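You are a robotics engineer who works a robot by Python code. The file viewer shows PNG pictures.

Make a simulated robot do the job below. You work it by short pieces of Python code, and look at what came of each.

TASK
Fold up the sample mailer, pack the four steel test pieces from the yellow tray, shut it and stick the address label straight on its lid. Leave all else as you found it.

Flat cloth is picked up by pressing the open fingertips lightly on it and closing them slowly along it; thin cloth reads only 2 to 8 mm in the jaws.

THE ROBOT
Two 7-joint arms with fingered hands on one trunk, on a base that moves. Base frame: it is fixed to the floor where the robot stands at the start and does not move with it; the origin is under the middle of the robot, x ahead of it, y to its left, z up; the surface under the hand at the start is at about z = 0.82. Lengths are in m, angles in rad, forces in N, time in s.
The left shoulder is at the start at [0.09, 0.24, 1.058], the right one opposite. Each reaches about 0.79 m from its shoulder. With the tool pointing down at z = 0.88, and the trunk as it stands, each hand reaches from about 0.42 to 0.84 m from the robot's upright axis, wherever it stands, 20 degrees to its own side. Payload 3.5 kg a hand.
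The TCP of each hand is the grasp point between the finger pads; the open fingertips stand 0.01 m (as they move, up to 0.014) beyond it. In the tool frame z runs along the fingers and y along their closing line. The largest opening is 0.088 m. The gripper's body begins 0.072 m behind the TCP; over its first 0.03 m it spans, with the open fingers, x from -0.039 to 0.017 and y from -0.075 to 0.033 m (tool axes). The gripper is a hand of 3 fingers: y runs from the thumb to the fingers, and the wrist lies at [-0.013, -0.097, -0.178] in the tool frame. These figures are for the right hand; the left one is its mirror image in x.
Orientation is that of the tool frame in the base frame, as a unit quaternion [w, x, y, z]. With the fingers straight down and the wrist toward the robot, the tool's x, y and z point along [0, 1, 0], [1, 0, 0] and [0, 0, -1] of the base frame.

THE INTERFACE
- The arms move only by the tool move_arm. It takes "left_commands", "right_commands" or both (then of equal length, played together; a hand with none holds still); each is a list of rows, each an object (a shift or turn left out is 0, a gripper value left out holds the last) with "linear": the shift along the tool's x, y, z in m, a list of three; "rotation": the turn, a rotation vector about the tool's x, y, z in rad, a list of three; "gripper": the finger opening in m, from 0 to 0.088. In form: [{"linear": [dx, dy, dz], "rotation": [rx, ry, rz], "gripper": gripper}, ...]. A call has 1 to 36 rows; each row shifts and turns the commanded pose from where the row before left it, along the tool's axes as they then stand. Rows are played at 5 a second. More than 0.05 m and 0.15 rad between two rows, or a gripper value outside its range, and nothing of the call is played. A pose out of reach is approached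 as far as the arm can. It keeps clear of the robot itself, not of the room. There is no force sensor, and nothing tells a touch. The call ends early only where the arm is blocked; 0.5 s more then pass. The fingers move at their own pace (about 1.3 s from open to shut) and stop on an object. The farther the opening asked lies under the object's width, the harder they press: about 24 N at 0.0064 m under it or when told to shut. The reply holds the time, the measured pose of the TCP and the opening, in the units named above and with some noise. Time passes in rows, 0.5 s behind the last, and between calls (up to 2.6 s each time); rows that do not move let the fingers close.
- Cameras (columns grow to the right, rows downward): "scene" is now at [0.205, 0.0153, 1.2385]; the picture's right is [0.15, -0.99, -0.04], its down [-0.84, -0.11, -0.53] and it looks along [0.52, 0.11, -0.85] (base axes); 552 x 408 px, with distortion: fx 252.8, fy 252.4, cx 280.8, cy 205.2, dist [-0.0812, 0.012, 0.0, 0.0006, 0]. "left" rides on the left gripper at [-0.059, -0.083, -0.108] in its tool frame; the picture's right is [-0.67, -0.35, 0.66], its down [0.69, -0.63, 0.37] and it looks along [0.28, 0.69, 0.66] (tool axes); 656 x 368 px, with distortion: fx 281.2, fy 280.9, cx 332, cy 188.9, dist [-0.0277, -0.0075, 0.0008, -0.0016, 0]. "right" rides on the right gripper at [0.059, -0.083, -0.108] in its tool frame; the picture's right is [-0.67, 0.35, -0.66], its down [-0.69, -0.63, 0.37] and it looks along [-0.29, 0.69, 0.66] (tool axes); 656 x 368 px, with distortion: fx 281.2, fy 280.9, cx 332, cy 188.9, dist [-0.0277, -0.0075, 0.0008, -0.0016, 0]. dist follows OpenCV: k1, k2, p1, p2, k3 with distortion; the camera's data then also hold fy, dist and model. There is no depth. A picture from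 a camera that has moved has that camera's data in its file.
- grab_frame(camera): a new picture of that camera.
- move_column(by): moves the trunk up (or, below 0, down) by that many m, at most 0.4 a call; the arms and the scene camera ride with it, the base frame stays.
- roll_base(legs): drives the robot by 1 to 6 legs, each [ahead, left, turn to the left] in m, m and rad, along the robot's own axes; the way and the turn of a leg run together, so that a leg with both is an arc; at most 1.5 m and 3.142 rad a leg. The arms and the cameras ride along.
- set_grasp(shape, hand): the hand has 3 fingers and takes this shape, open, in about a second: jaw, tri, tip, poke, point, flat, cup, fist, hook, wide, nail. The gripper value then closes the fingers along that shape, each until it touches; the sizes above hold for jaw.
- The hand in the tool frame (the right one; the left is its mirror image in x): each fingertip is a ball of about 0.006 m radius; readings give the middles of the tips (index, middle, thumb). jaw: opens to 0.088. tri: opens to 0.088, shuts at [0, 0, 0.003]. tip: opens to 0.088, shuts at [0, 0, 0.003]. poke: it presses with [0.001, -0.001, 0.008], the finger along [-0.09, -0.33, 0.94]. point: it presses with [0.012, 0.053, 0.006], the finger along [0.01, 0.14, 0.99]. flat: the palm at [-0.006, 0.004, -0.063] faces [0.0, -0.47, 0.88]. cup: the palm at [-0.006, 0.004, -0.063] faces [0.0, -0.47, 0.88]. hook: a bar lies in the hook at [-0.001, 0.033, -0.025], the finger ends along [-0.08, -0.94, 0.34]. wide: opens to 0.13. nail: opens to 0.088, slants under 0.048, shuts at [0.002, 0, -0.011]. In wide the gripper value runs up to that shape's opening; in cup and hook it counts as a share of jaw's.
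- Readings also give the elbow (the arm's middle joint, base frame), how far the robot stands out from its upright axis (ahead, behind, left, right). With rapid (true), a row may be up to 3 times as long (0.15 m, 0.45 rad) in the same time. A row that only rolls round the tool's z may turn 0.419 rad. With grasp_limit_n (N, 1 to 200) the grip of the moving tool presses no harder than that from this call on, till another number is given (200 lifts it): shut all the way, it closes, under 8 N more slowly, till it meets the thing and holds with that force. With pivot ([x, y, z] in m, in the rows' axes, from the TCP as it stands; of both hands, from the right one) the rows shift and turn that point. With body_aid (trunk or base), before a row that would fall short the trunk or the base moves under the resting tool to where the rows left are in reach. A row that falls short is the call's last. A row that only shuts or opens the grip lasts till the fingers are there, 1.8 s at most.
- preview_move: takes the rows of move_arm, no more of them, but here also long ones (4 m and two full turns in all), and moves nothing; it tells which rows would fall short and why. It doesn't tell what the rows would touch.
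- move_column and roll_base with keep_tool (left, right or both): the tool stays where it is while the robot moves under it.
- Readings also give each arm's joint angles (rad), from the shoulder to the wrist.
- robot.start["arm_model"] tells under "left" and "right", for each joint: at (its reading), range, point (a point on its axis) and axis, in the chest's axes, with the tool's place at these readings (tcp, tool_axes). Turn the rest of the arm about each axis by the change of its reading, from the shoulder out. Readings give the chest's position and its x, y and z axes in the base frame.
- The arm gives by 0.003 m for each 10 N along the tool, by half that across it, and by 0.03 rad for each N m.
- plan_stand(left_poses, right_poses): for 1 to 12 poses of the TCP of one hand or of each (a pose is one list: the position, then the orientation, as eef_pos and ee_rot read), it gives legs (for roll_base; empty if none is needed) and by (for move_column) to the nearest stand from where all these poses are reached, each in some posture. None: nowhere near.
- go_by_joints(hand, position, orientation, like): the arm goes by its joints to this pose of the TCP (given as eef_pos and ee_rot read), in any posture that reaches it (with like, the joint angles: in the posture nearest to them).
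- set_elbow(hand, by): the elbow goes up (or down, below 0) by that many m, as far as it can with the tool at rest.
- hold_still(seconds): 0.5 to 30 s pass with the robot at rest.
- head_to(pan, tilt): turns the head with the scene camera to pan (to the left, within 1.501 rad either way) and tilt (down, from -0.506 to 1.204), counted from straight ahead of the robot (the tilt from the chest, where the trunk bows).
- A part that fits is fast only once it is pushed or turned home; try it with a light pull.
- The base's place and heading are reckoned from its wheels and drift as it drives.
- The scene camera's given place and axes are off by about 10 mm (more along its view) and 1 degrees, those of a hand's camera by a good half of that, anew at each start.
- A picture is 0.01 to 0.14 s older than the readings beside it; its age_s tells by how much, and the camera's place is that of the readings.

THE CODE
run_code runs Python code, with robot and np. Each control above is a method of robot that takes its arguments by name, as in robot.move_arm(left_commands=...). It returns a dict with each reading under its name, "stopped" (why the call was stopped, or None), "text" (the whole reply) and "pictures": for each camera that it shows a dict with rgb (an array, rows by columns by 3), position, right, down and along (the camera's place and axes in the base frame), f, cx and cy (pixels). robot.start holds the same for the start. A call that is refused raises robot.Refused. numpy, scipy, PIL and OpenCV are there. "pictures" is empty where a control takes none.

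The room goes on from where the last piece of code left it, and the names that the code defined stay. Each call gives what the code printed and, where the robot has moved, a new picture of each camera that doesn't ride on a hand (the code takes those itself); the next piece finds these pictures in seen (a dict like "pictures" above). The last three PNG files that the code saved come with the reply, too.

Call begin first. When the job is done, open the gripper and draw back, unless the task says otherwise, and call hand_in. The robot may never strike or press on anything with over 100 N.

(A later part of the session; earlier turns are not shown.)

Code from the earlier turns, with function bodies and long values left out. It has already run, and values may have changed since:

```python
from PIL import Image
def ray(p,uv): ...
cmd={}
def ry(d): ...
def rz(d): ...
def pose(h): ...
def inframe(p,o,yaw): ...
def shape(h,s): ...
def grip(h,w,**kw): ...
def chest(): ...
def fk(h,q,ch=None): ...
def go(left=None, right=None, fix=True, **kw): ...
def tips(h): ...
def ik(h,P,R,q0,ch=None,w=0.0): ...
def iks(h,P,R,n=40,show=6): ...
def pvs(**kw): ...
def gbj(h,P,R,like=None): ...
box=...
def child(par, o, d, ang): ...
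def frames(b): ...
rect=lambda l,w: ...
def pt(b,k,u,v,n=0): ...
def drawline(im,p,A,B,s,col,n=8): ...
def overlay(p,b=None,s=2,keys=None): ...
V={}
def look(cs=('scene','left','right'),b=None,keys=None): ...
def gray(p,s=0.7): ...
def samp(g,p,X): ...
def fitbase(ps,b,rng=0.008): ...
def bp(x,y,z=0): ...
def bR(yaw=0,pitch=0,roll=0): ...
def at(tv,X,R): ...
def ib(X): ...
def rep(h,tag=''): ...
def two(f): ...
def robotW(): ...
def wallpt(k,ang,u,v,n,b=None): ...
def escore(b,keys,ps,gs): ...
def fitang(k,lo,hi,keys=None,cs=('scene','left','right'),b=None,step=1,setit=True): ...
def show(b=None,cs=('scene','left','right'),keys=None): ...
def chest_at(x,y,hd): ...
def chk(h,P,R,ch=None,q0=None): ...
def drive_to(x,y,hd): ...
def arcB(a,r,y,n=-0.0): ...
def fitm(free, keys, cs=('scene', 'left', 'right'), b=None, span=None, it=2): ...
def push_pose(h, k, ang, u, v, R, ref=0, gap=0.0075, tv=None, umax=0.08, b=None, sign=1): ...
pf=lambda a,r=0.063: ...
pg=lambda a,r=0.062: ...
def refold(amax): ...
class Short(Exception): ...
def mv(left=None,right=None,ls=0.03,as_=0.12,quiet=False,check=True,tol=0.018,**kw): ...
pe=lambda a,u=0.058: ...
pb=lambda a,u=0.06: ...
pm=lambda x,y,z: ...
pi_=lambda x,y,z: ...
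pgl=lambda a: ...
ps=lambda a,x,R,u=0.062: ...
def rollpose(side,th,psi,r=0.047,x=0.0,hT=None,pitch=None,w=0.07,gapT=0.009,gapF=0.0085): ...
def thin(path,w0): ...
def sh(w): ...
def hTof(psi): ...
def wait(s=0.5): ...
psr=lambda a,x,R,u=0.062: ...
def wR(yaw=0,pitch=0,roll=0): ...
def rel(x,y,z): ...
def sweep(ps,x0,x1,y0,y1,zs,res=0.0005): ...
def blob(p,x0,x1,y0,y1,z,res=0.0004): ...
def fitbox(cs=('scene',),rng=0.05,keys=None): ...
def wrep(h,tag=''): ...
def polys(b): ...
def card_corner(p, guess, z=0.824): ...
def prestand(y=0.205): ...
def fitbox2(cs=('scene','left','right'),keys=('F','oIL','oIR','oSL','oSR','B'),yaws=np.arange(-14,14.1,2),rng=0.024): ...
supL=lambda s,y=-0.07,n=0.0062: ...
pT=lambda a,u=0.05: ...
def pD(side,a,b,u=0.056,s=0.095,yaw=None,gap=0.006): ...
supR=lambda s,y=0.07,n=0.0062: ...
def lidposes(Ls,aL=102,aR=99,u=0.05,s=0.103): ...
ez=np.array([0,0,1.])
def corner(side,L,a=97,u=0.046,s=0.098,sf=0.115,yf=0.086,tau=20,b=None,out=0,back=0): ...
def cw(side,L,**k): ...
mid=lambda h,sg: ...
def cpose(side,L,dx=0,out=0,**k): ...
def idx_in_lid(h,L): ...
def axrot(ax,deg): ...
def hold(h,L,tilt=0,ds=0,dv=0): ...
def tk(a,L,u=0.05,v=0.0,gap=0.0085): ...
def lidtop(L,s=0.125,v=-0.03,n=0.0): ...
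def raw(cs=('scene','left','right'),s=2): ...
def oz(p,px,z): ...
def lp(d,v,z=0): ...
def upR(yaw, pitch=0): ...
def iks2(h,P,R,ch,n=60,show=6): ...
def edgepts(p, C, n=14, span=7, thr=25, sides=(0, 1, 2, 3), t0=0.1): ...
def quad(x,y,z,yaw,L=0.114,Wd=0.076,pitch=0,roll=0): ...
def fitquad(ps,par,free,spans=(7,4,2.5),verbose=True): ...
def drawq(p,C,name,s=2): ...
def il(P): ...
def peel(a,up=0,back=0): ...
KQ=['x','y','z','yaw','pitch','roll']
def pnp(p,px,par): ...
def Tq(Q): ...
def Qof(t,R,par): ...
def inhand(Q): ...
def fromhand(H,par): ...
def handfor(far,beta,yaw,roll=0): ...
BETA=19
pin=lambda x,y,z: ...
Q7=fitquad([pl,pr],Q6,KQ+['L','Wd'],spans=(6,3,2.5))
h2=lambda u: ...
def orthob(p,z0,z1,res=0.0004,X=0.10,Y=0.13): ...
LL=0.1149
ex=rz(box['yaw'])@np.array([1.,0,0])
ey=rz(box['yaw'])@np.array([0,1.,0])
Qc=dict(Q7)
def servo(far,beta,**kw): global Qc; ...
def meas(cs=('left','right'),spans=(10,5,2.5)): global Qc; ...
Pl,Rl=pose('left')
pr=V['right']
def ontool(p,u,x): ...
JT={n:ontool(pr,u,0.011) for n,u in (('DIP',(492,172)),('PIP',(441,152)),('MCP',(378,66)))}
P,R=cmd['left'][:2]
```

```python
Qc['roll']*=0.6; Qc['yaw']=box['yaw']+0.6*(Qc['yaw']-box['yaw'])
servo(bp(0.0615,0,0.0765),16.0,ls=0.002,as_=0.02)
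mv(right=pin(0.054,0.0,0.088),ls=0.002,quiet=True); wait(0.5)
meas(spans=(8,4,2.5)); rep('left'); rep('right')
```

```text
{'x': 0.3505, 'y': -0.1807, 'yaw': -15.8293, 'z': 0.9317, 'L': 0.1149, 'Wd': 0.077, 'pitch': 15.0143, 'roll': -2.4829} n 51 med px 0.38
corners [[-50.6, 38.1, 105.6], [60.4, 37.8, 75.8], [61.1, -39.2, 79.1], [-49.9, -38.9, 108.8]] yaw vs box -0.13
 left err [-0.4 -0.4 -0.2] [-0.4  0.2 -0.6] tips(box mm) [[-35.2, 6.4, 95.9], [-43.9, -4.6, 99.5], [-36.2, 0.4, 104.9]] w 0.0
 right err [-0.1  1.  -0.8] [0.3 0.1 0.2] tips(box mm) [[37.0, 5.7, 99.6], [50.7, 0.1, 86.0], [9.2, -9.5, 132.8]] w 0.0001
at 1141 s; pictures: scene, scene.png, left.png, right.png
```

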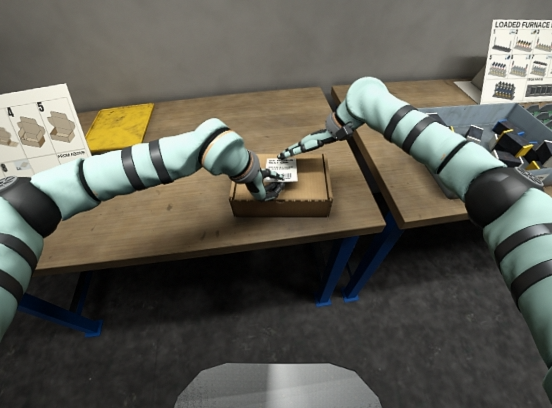

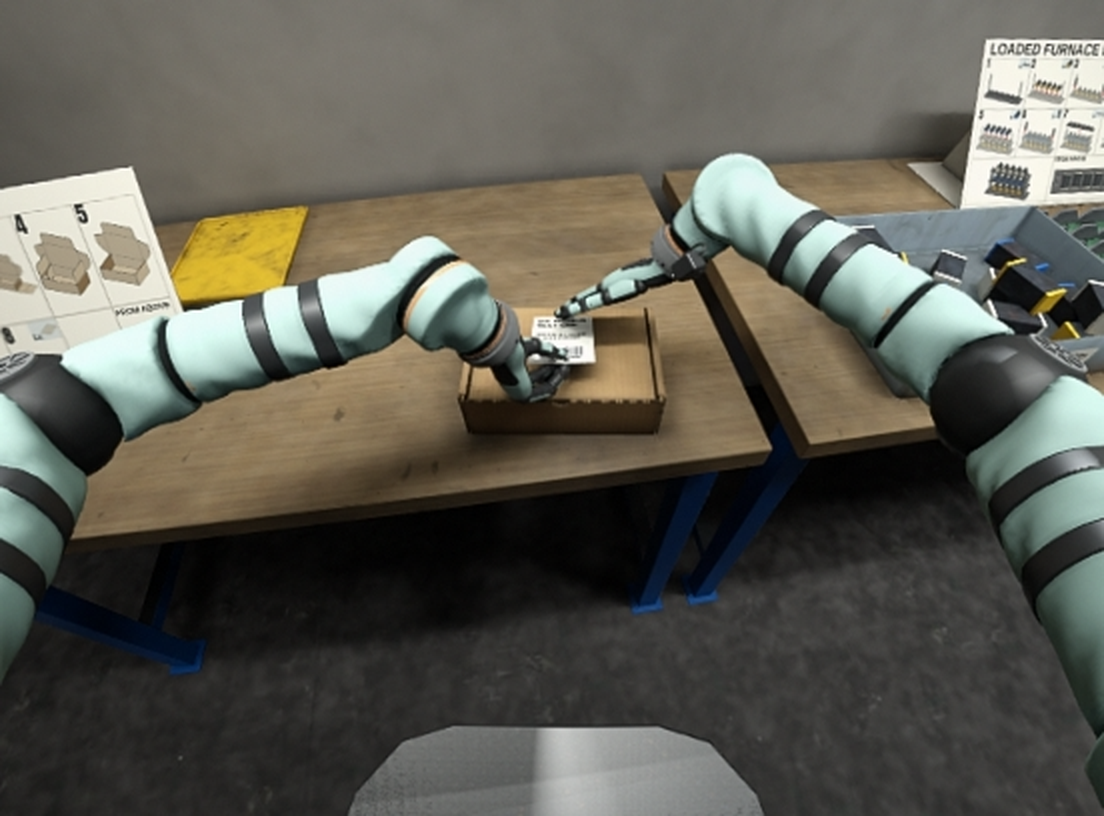

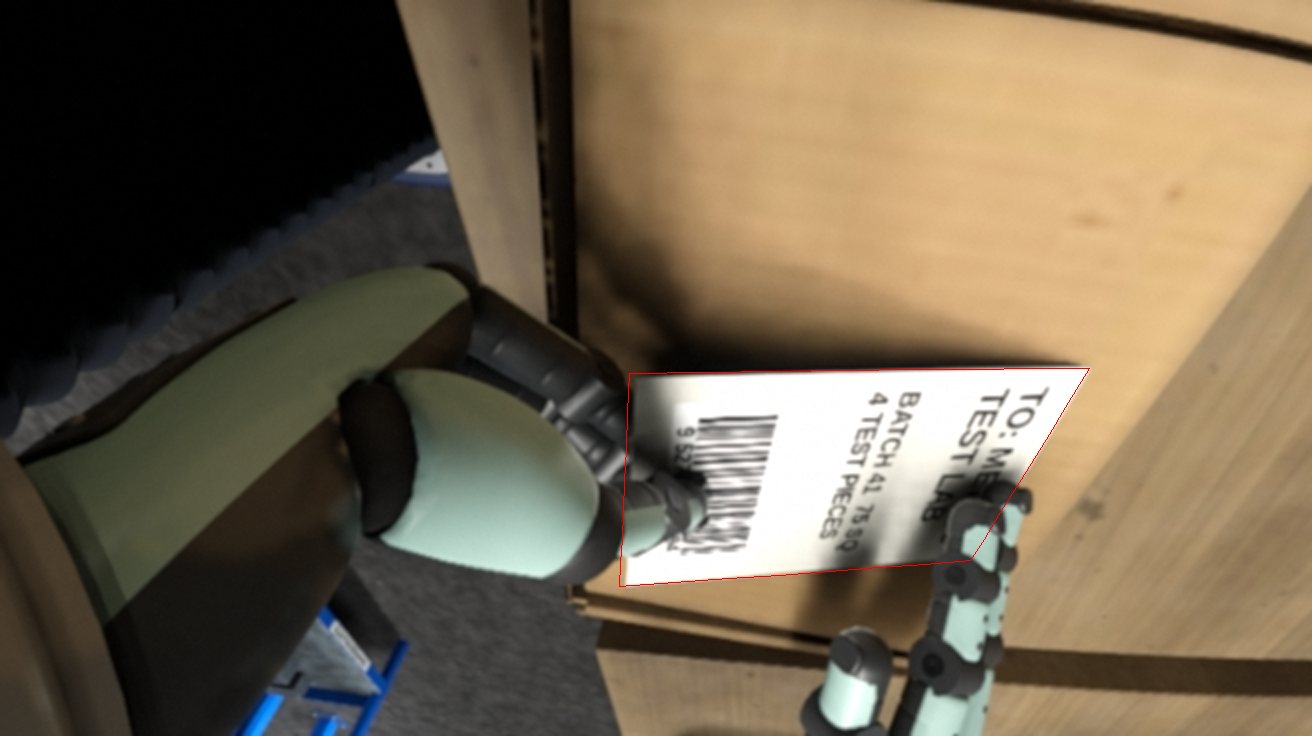

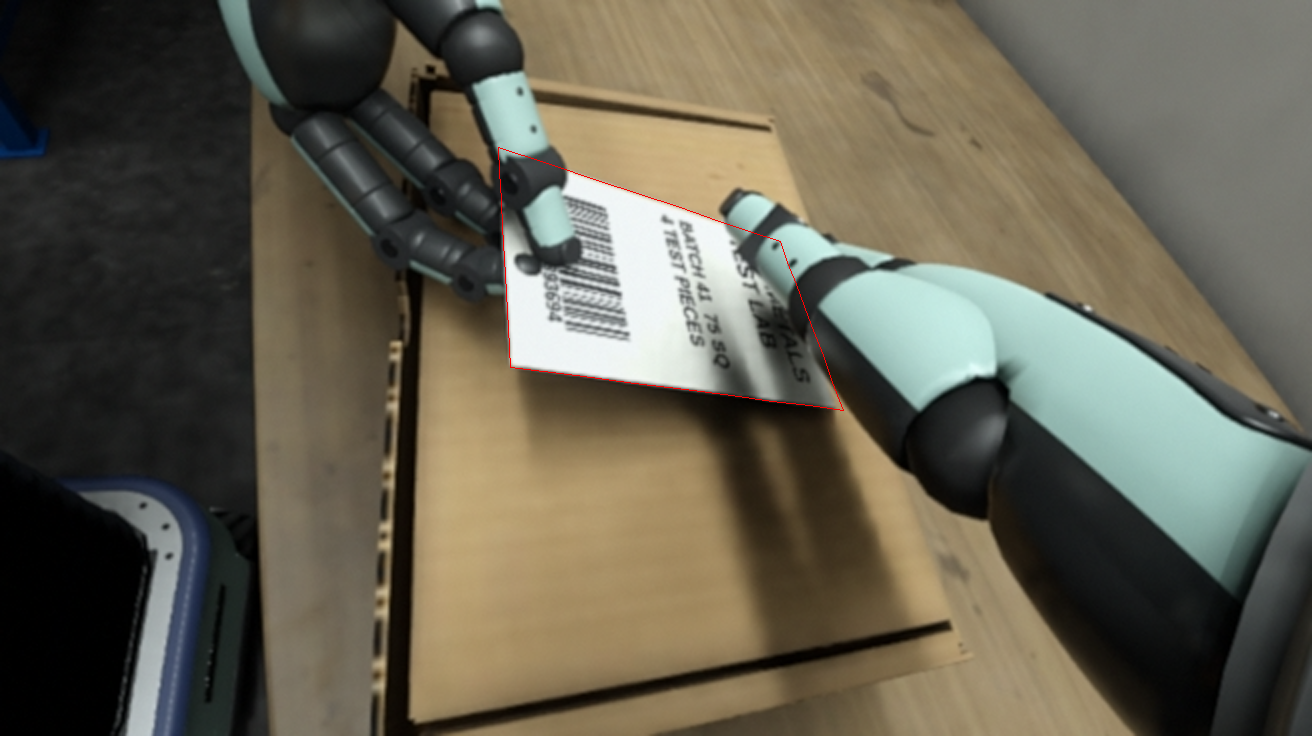

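```python
mv(right=pin(0.054,0.0,0.0835),ls=0.0015,quiet=True); wait(0.5); rep('right')
meas(spans=(6,4,2.5))
P,R=cmd['left'][:2]
mv(left=(P+0.0015*ez,R,0.007),ls=0.001,quiet=True); wait(0.5)
Qc['z']-=0.002; Qc['pitch']-=1
meas(spans=(8,4,2.5)); rep('left'); rep('right')
```

```text
right err [-1.2  0.1 -1.8] [0.1 0.  0.2] tips(box mm) [[36.1, 4.5, 94.0], [52.1, -0.1, 81.9], [8.3, -10.6, 127.2]] w 0.0001
{'x': 0.3516, 'y': -0.1804, 'yaw': -15.9777, 'z': 0.9324, 'L': 0.1149, 'Wd': 0.077, 'pitch': 16.2007, 'roll': -0.6431} n 52 med px 0.24
corners [[-49.3, 38.7, 107.5], [61.1, 38.2, 75.4], [61.0, -38.9, 76.3], [-49.4, -38.3, 108.3]] yaw vs box -0.28
{'x': 0.3513, 'y': -0.1796, 'yaw': -16.7981, 'z': 0.9327, 'L': 0.1149, 'Wd': 0.077, 'pitch': 17.1983, 'roll': 0.4766} n 51 med px 0.32
corners [[-49.0, 39.4, 108.5], [60.8, 37.3, 74.5], [59.2, -39.8, 73.9], [-50.6, -37.6, 107.9]] yaw vs box -1.10
 left err [-0.7 -1.8  0.1] [-0.3  0.1 -0.5] tips(box mm) [[-38.9, 3.9, 91.6], [-46.7, -6.5, 96.9], [-32.9, 0.3, 111.3]] w 0.0078
 right err [-1.2  0.3 -1.8] [0.3 0.1 0.2] tips(box mm) [[36.1, 4.6, 94.1], [52.7, 0.7, 83.4], [8.3, -10.6, 127.3]] w 0.0001
at 1144 s; pictures: scene, scene.png, left.png, right.png
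```

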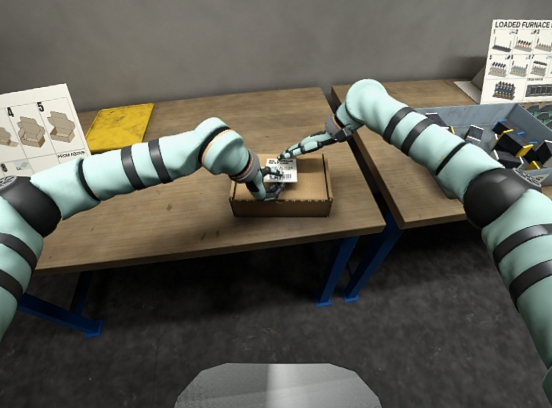

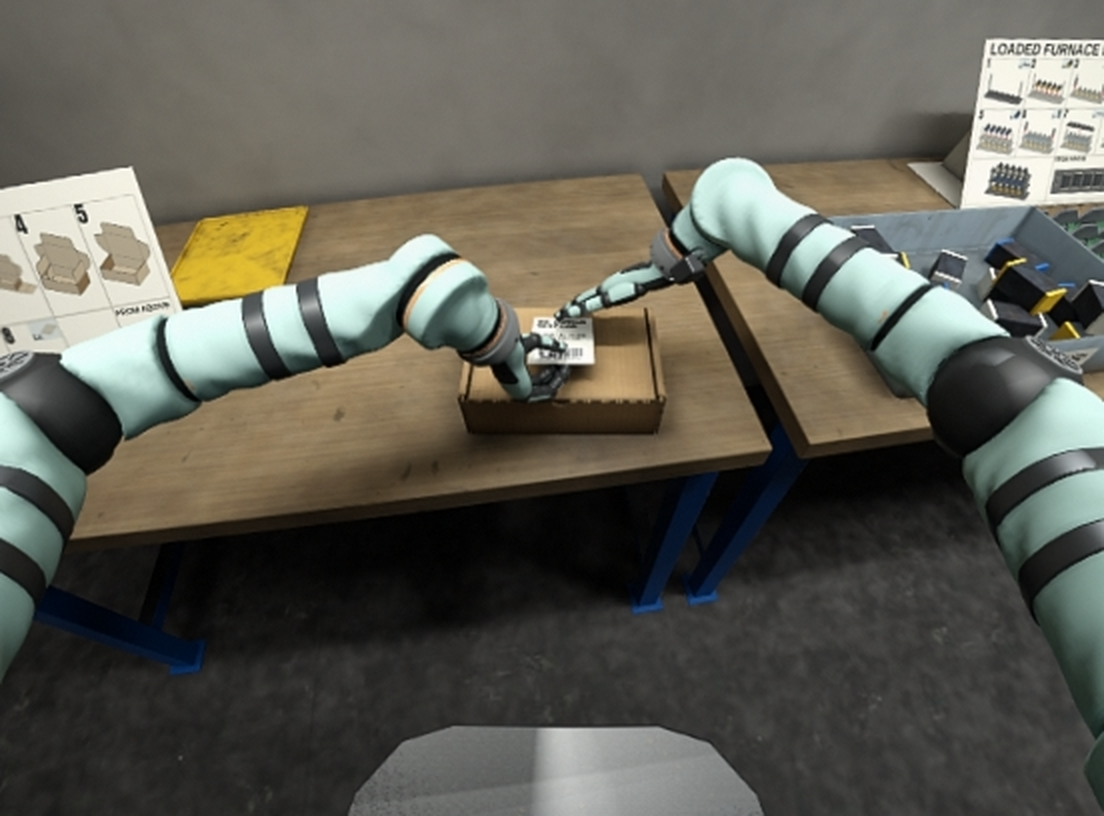

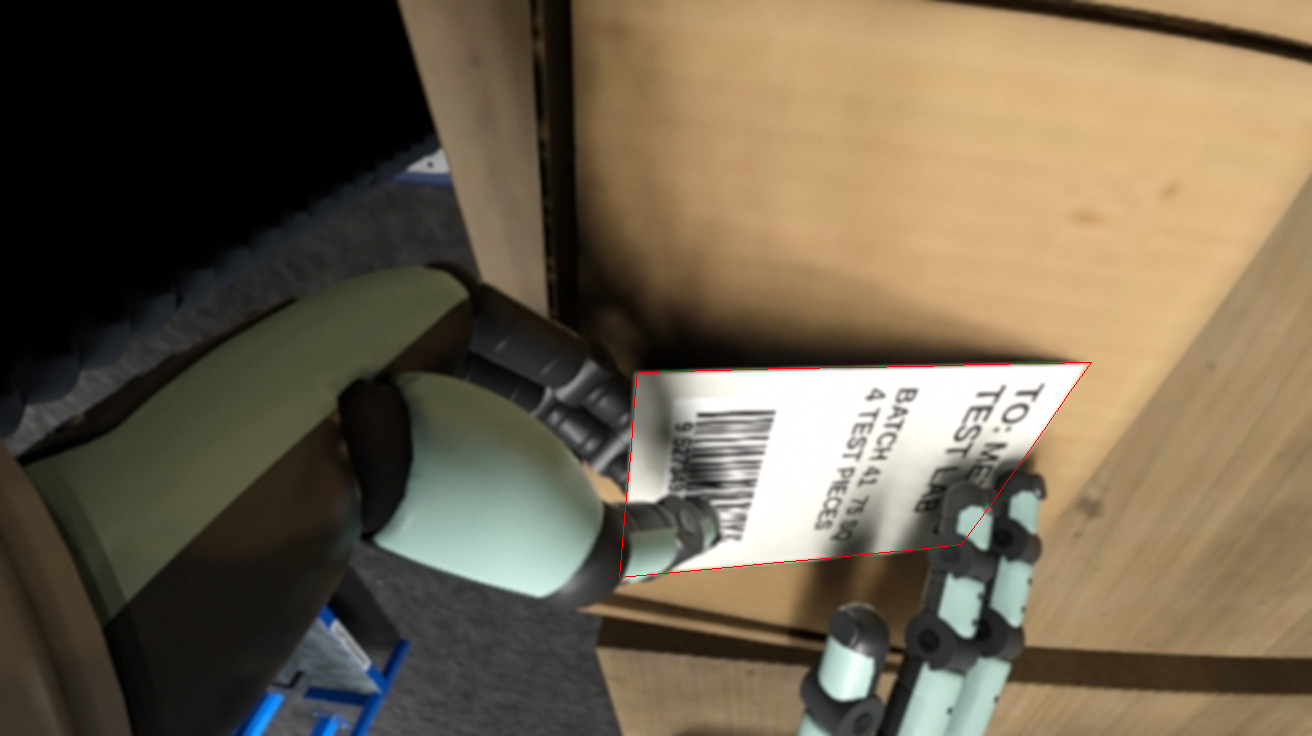

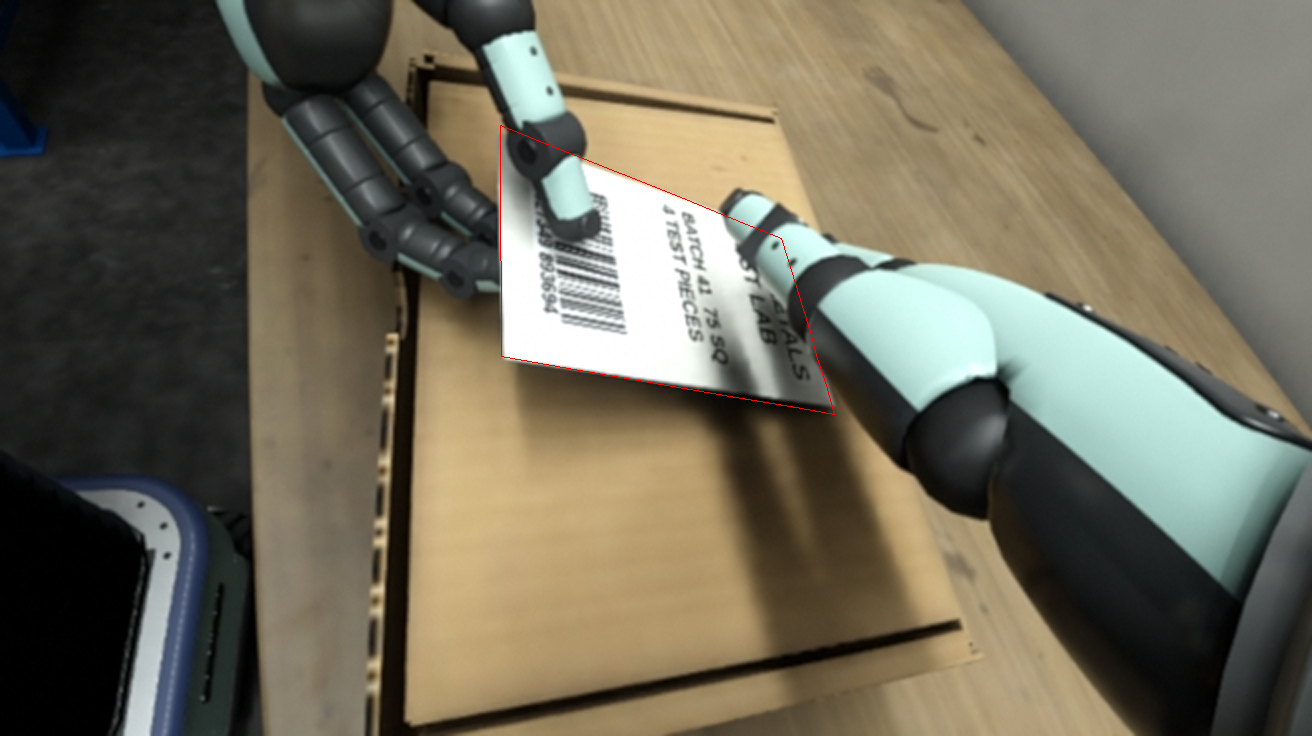

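```python
P,R=cmd['left'][:2]
mv(left=(P-0.007*ex+0.001*ez,R),ls=0.0015,quiet=True); wait(0.5)
meas(spans=(8,4,2.5)); rep('left'); rep('right')
```

```text
{'x': 0.3506, 'y': -0.1795, 'yaw': -16.5975, 'z': 0.9308, 'L': 0.1149, 'Wd': 0.077, 'pitch': 16.0121, 'roll': 0.138} n 50 med px 0.29
corners [[-49.9, 39.3, 106.4], [60.6, 37.5, 74.6], [59.4, -39.5, 74.5], [-51.1, -37.8, 106.2]] yaw vs box -0.90
 left err [-1.2  0.6  0.6] [-0.3  0.1 -0.5] tips(box mm) [[-47.0, 6.0, 93.1], [-54.7, -4.3, 98.4], [-40.9, 2.5, 112.8]] w 0.0078
 right err [-1.2  0.3 -1.8] [0.3 0.1 0.2] tips(box mm) [[36.1, 4.6, 94.1], [52.6, 0.1, 82.1], [8.3, -10.6, 127.3]] w 0.0001
at 1146 s; pictures: scene, scene.png, left.png, right.png
```

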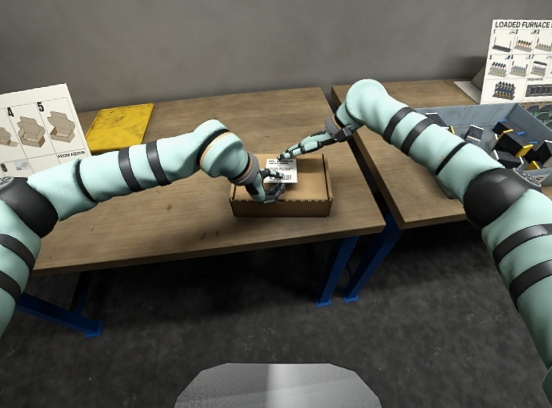

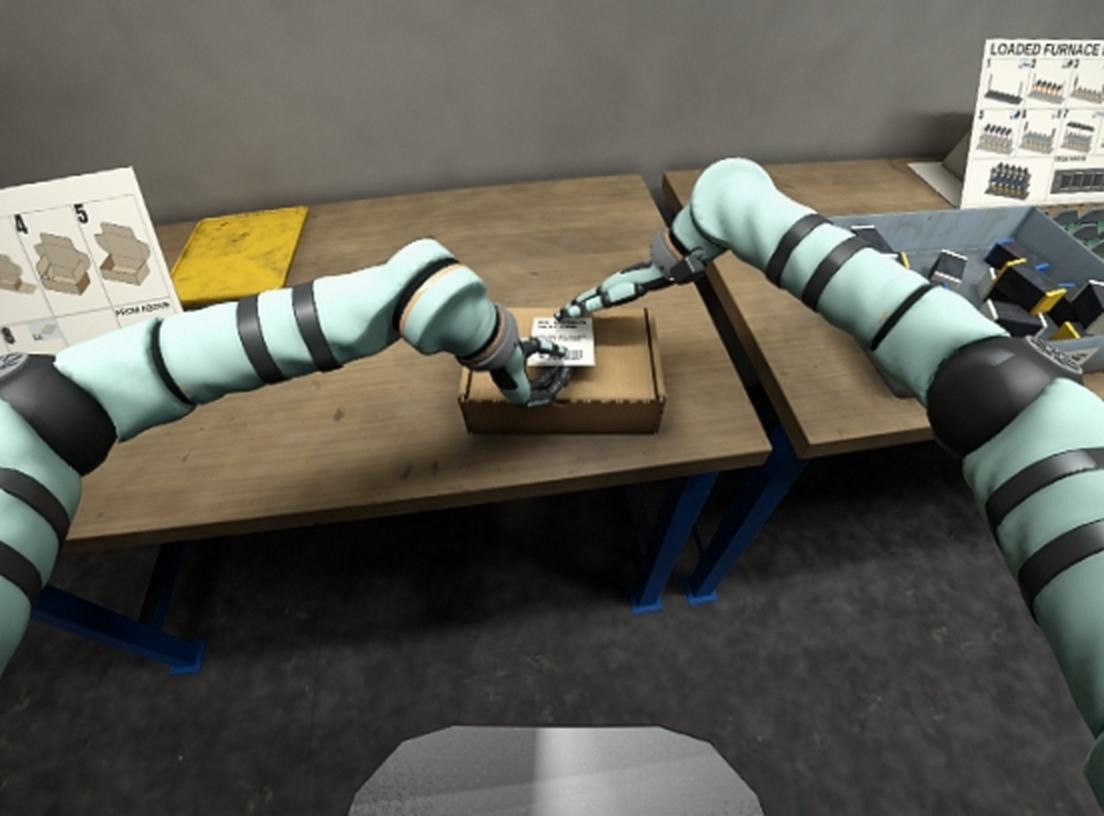

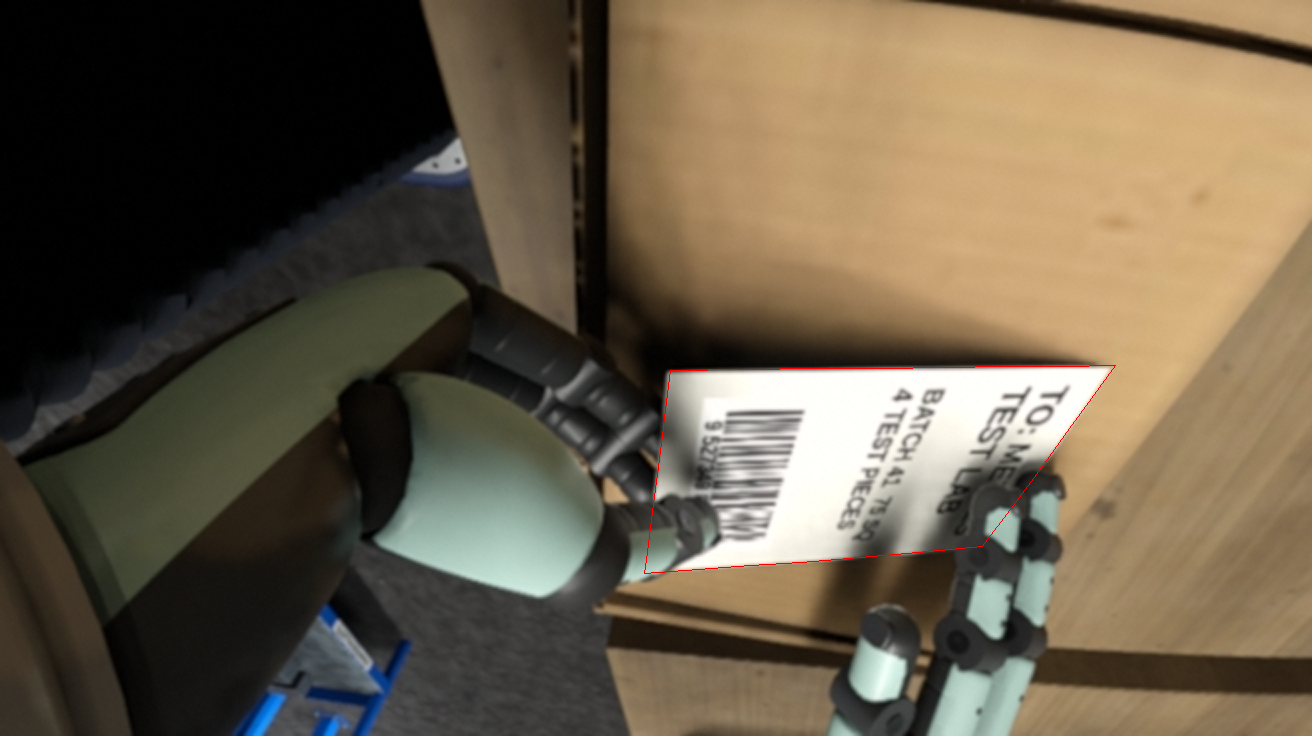

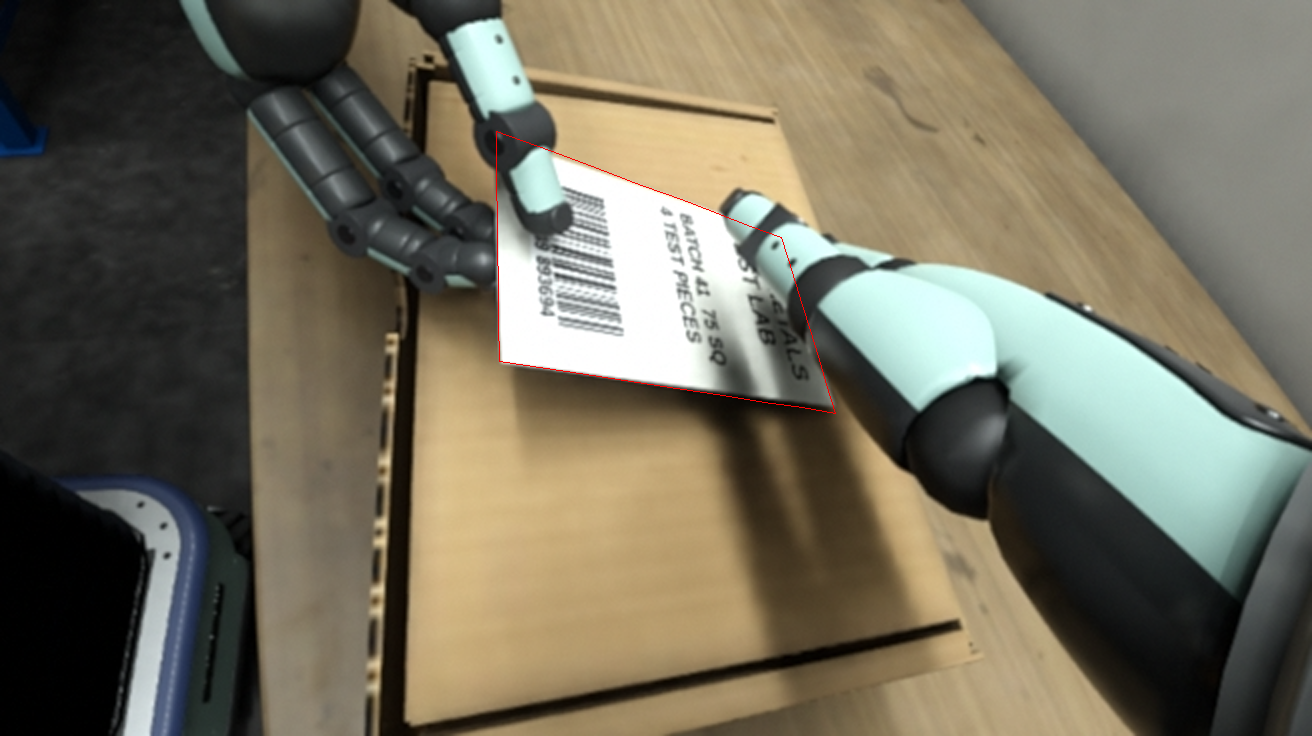

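```python
P,R=cmd['left'][:2]
mv(left=(P-0.02*ex+0.004*ez,R),ls=0.002,quiet=True); wait(0.7)
raw(); rep('left'); rep('right')
```

```text
left err [-1.   0.7  0.5] [-0.3  0.1 -0.5] tips(box mm) [[-66.8, 6.2, 97.0], [-74.5, -4.2, 102.3], [-60.7, 2.6, 116.7]] w 0.0078
 right err [-1.2  0.3 -1.7] [0.3 0.1 0.2] tips(box mm) [[36.1, 4.6, 94.2], [52.6, 0.1, 82.2], [8.3, -10.6, 127.4]] w 0.0001
at 1149 s; pictures: scene, scene.png, left.png, right.png
```

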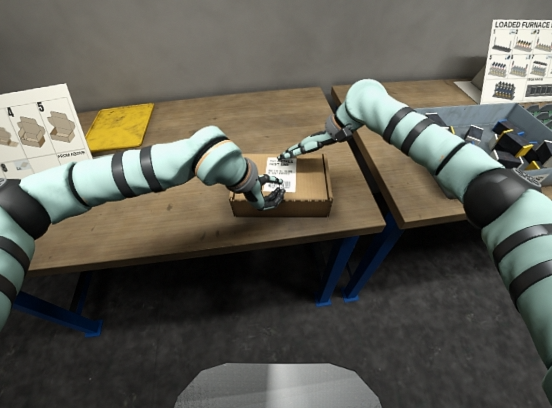

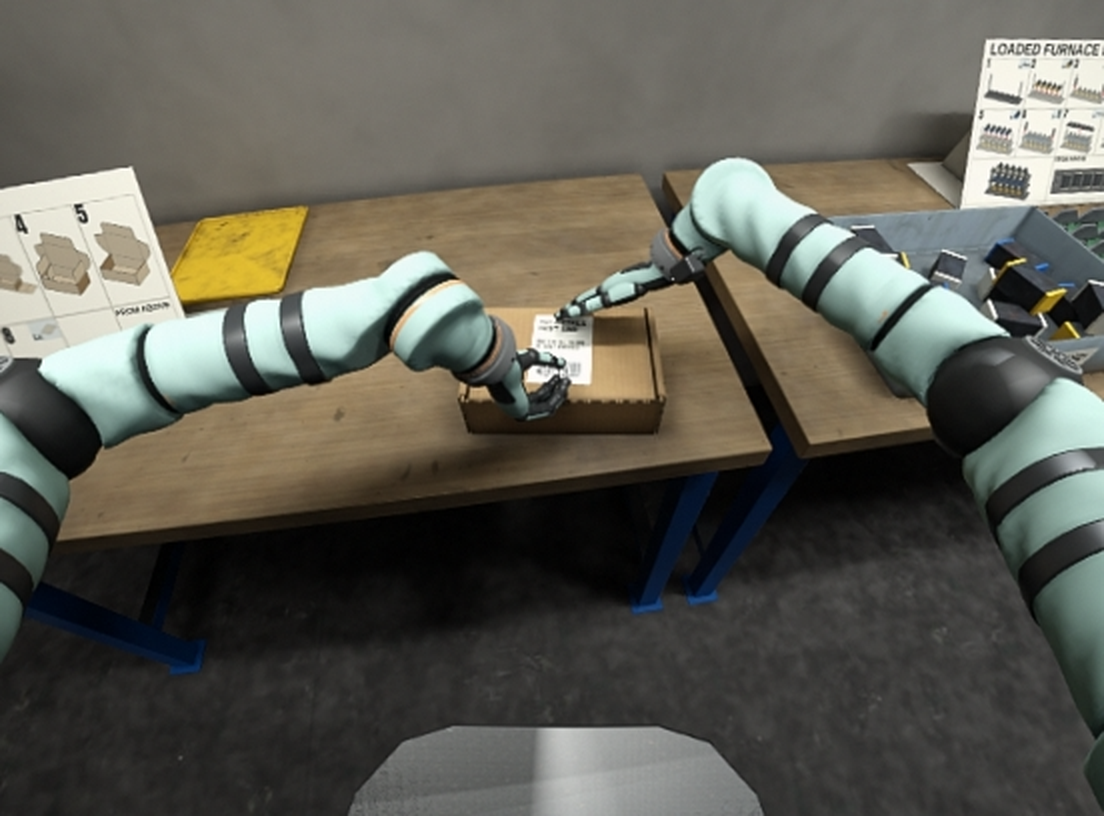

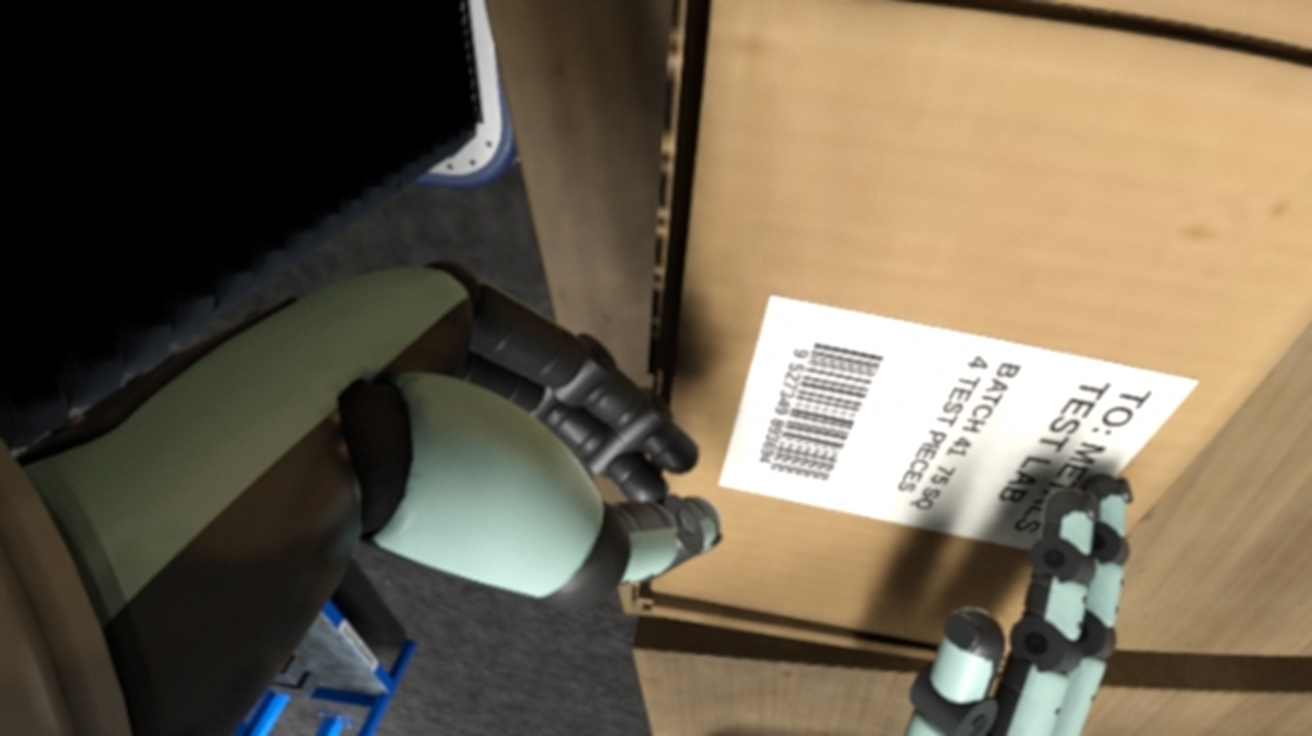

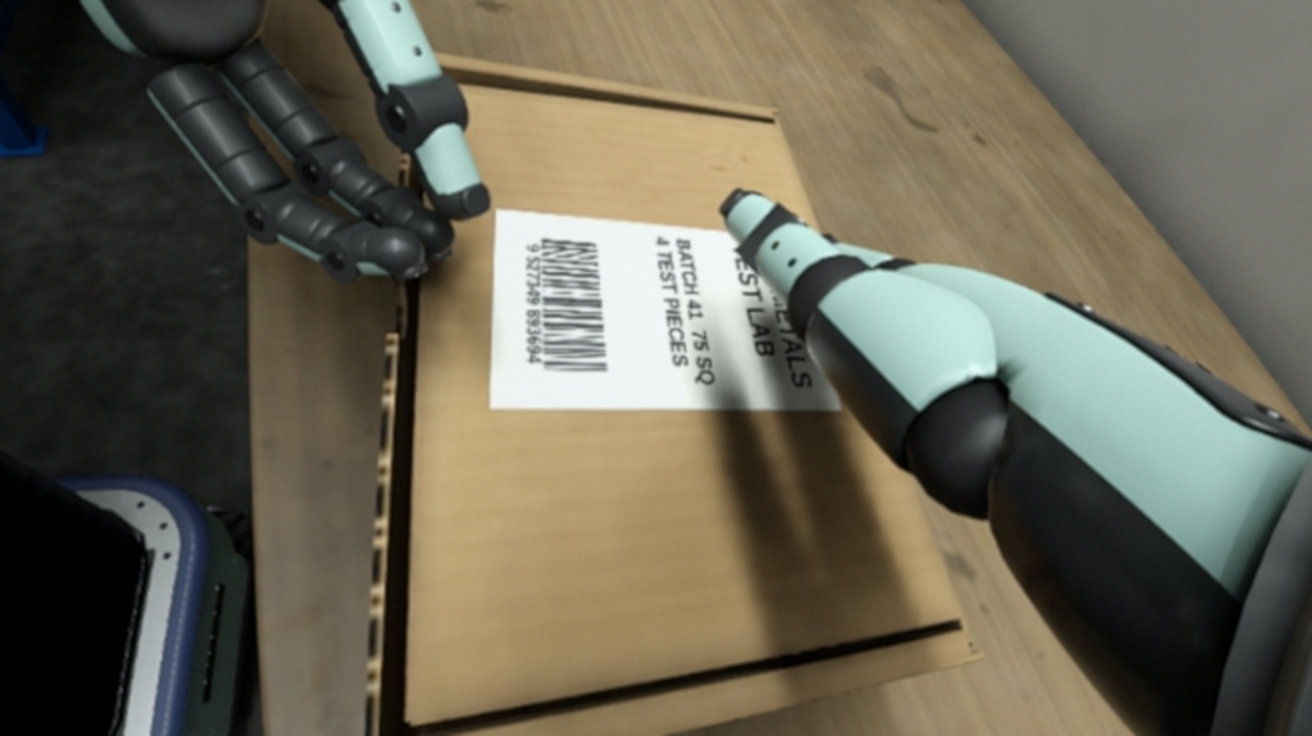

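```python
t=bp(-0.052,0,0.070); Qc.update(x=t[0],y=t[1],z=t[2],yaw=box['yaw'],pitch=-2.5,roll=0)
Qc=fitquad([V['left'],V['right']],Qc,KQ,spans=(10,5,2.5))
print('corners',np.round(ib(quad(**Qc))*1000,1).tolist(),'yaw vs box %.2f'%(Qc['yaw']-box['yaw']))
Image.fromarray(np.hstack([orthob(V['left'],0.069,0.075),orthob(V['right'],0.069,0.075)])).save('o.png')
```

```text
{'x': 0.3496, 'y': -0.1783, 'yaw': -18.2931, 'z': 0.8984, 'L': 0.1149, 'Wd': 0.077, 'pitch': -0.8818, 'roll': 1.1588} n 56 med px 0.22
corners [[-50.0, 40.2, 74.7], [64.8, 35.0, 76.5], [61.3, -42.0, 74.9], [-53.5, -36.8, 73.2]] yaw vs box -2.59
at 1149 s; pictures: o.png
```

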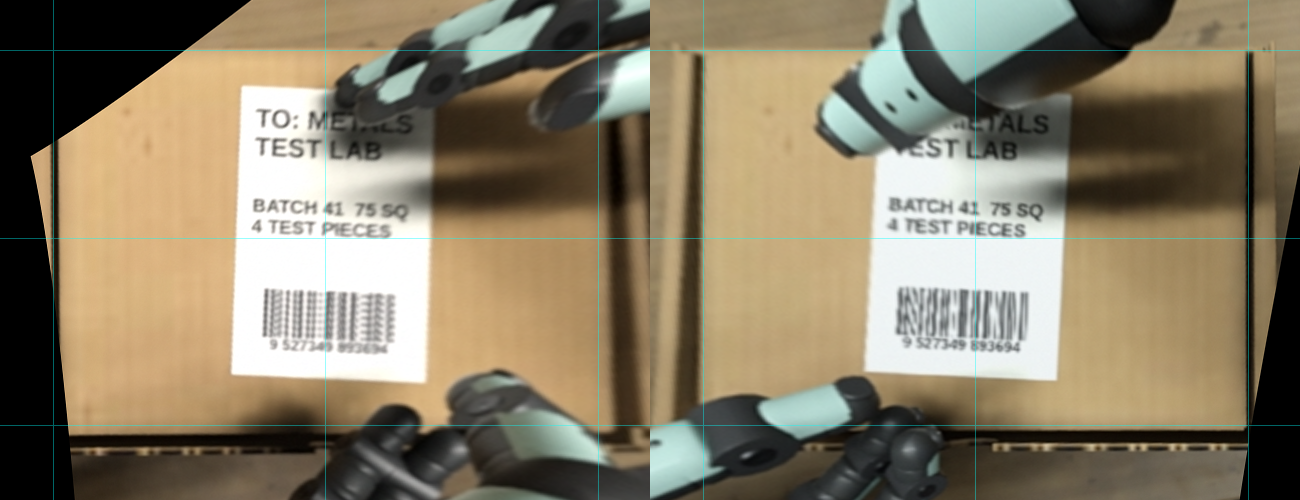

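```python
mv(right=pin(0.054,0.0,0.0823),ls=0.0015,quiet=True); rep('right')
mv(right=pin(0.054,0.004,0.0823),ls=0.001,quiet=True); wait(0.5); rep('right')
meas(spans=(7,4,2.5))
```

```text
right err [ 1.4  1.6 -1. ] [0.3 0.1 0.2] tips(box mm) [[38.3, 6.6, 93.7], [54.7, 2.1, 81.7], [10.5, -8.6, 126.9]] w 0.0001
 right err [ 0.4 -0.3 -0.9] [0.3 0.1 0.2] tips(box mm) [[37.8, 8.5, 93.8], [54.3, 4.0, 81.8], [10.0, -6.7, 127.0]] w 0.0001
{'x': 0.3498, 'y': -0.178, 'yaw': -18.2062, 'z': 0.8985, 'L': 0.1149, 'Wd': 0.077, 'pitch': -1.4217, 'roll': 1.3279} n 49 med px 0.13
corners [[-50.0, 40.4, 74.9], [64.8, 35.4, 77.7], [61.5, -41.6, 76.0], [-53.3, -36.5, 73.1]] yaw vs box -2.51
at 1151 s; pictures: scene, scene.png, left.png, right.png
```

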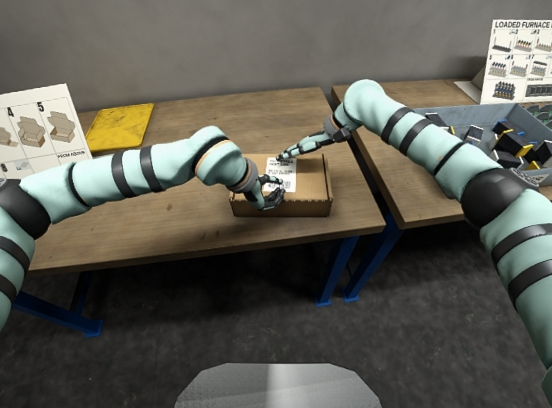

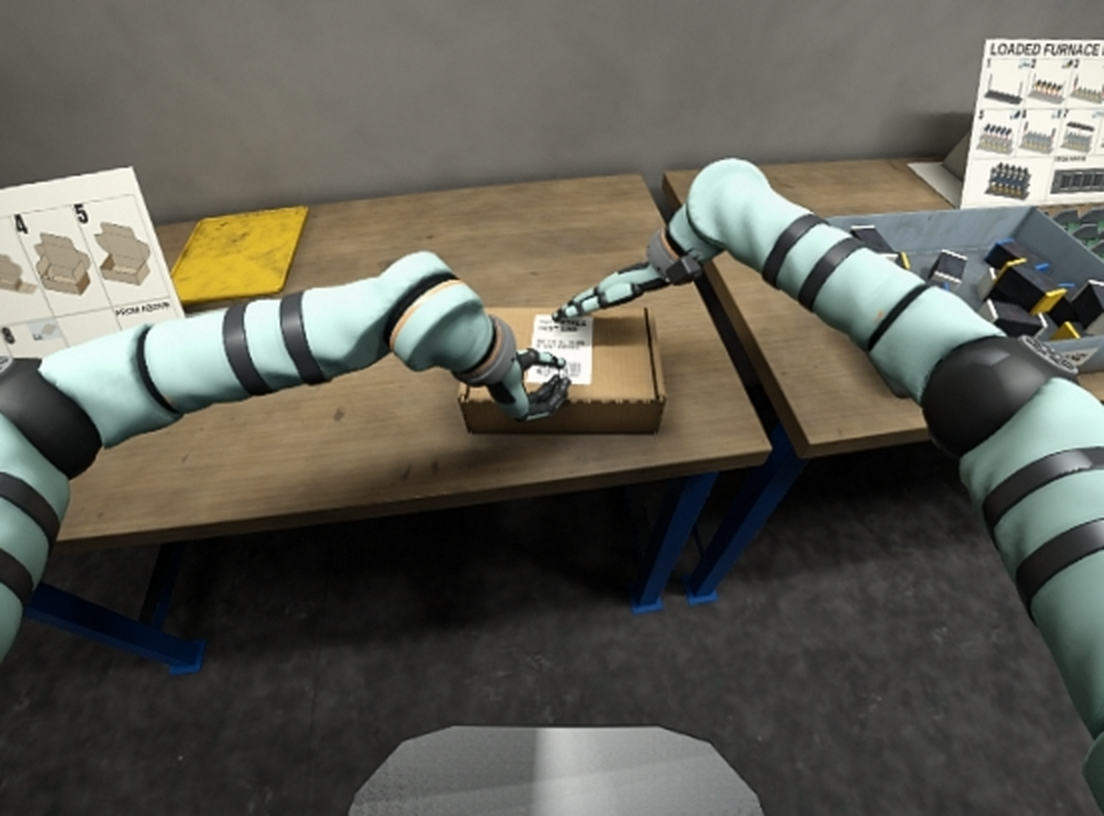

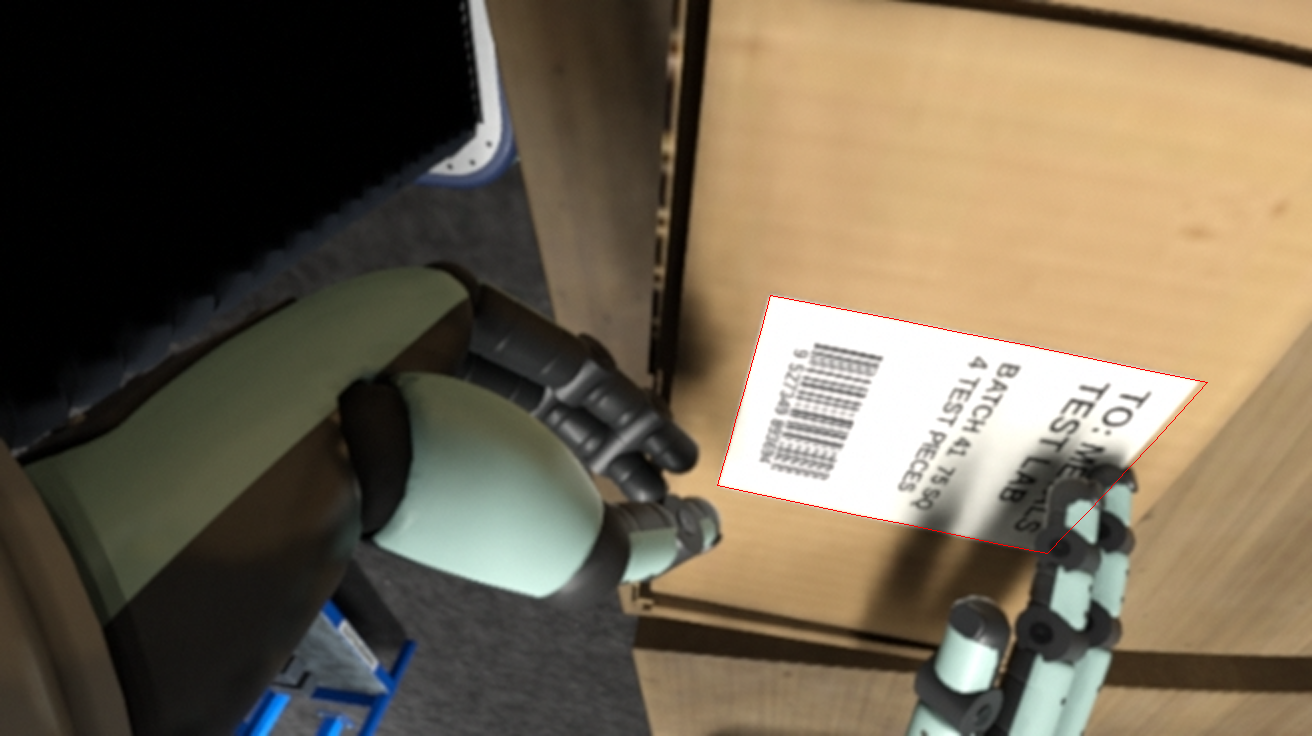

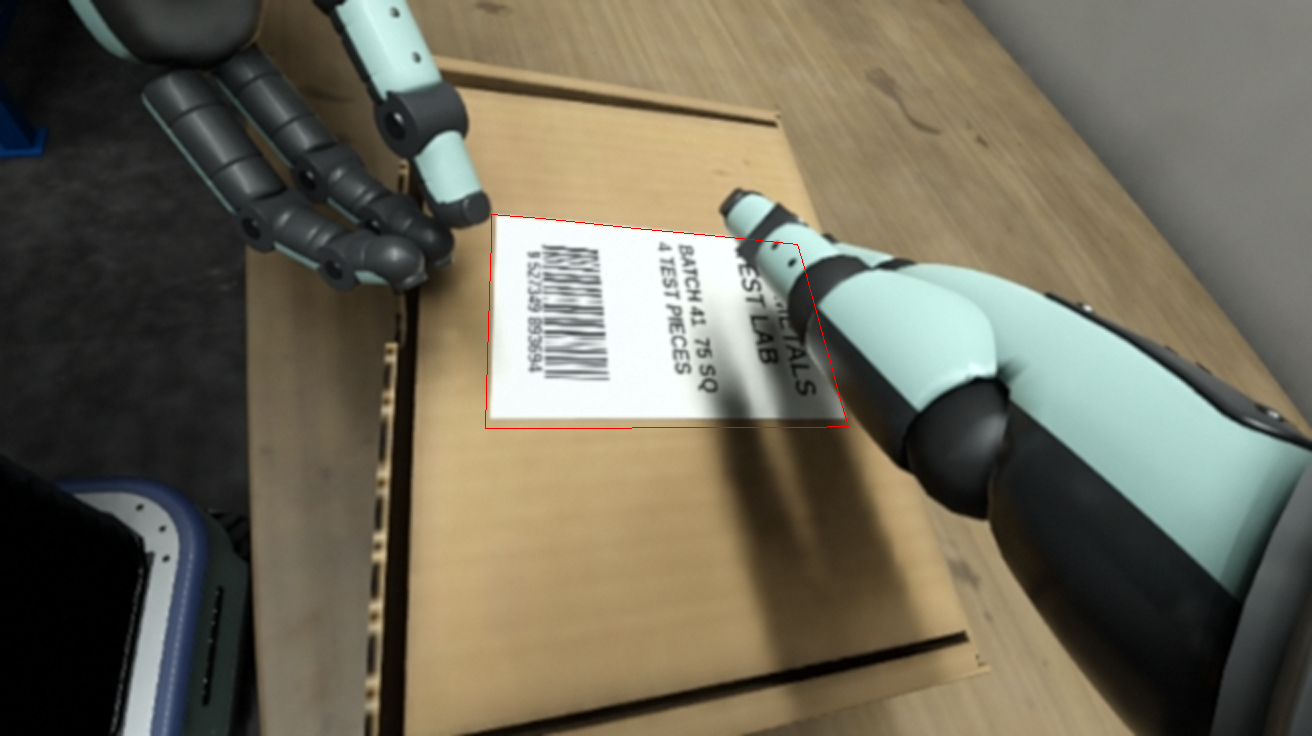

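```python
pb=V['left']
mv(right=[pin(0.052,0.004,0.088),pin(0.048,-0.004,0.088)],ls=0.003,quiet=True); rep('right','free')
mv(right=pin(0.048,-0.004,0.0803),ls=0.0015,quiet=True); rep('right','down')
mv(right=pin(0.048,0.001,0.0803),ls=0.001,quiet=True); wait(0.5); rep('right','dragged')
raw(('left',))
for p_ in (pb,V['left']):
    Qx=fitquad([p_],Qc,['x','y','yaw'],spans=(7,4,2.5))
```

```text
free right err [ 0.5  1.1 -1.5] [0.1 0.  0.2] tips(box mm) [[31.5, 1.9, 98.8], [47.9, -2.6, 86.8], [3.6, -13.2, 132.0]] w 0.0001
down right err [-0.7  0.3 -0.5] [0.3 0.1 0.2] tips(box mm) [[30.6, 0.8, 92.2], [47.0, -3.8, 80.2], [2.8, -14.4, 125.4]] w 0.0001
dragged right err [ 0.4  0.1 -2.7] [0.3 0.1 0.2] tips(box mm) [[31.7, 5.9, 90.0], [48.1, 1.4, 78.0], [3.9, -9.3, 123.2]] w 0.0001
{'x': 0.3498, 'y': -0.178, 'yaw': -18.2128, 'z': 0.8985, 'L': 0.1149, 'Wd': 0.077, 'pitch': -1.4217, 'roll': 1.3279} n 36 med px 0.12
{'x': 0.3498, 'y': -0.178, 'yaw': -18.2733, 'z': 0.8985, 'L': 0.1149, 'Wd': 0.077, 'pitch': -1.4217, 'roll': 1.3279} n 35 med px 0.12
at 1156 s; pictures: scene, left.png
```

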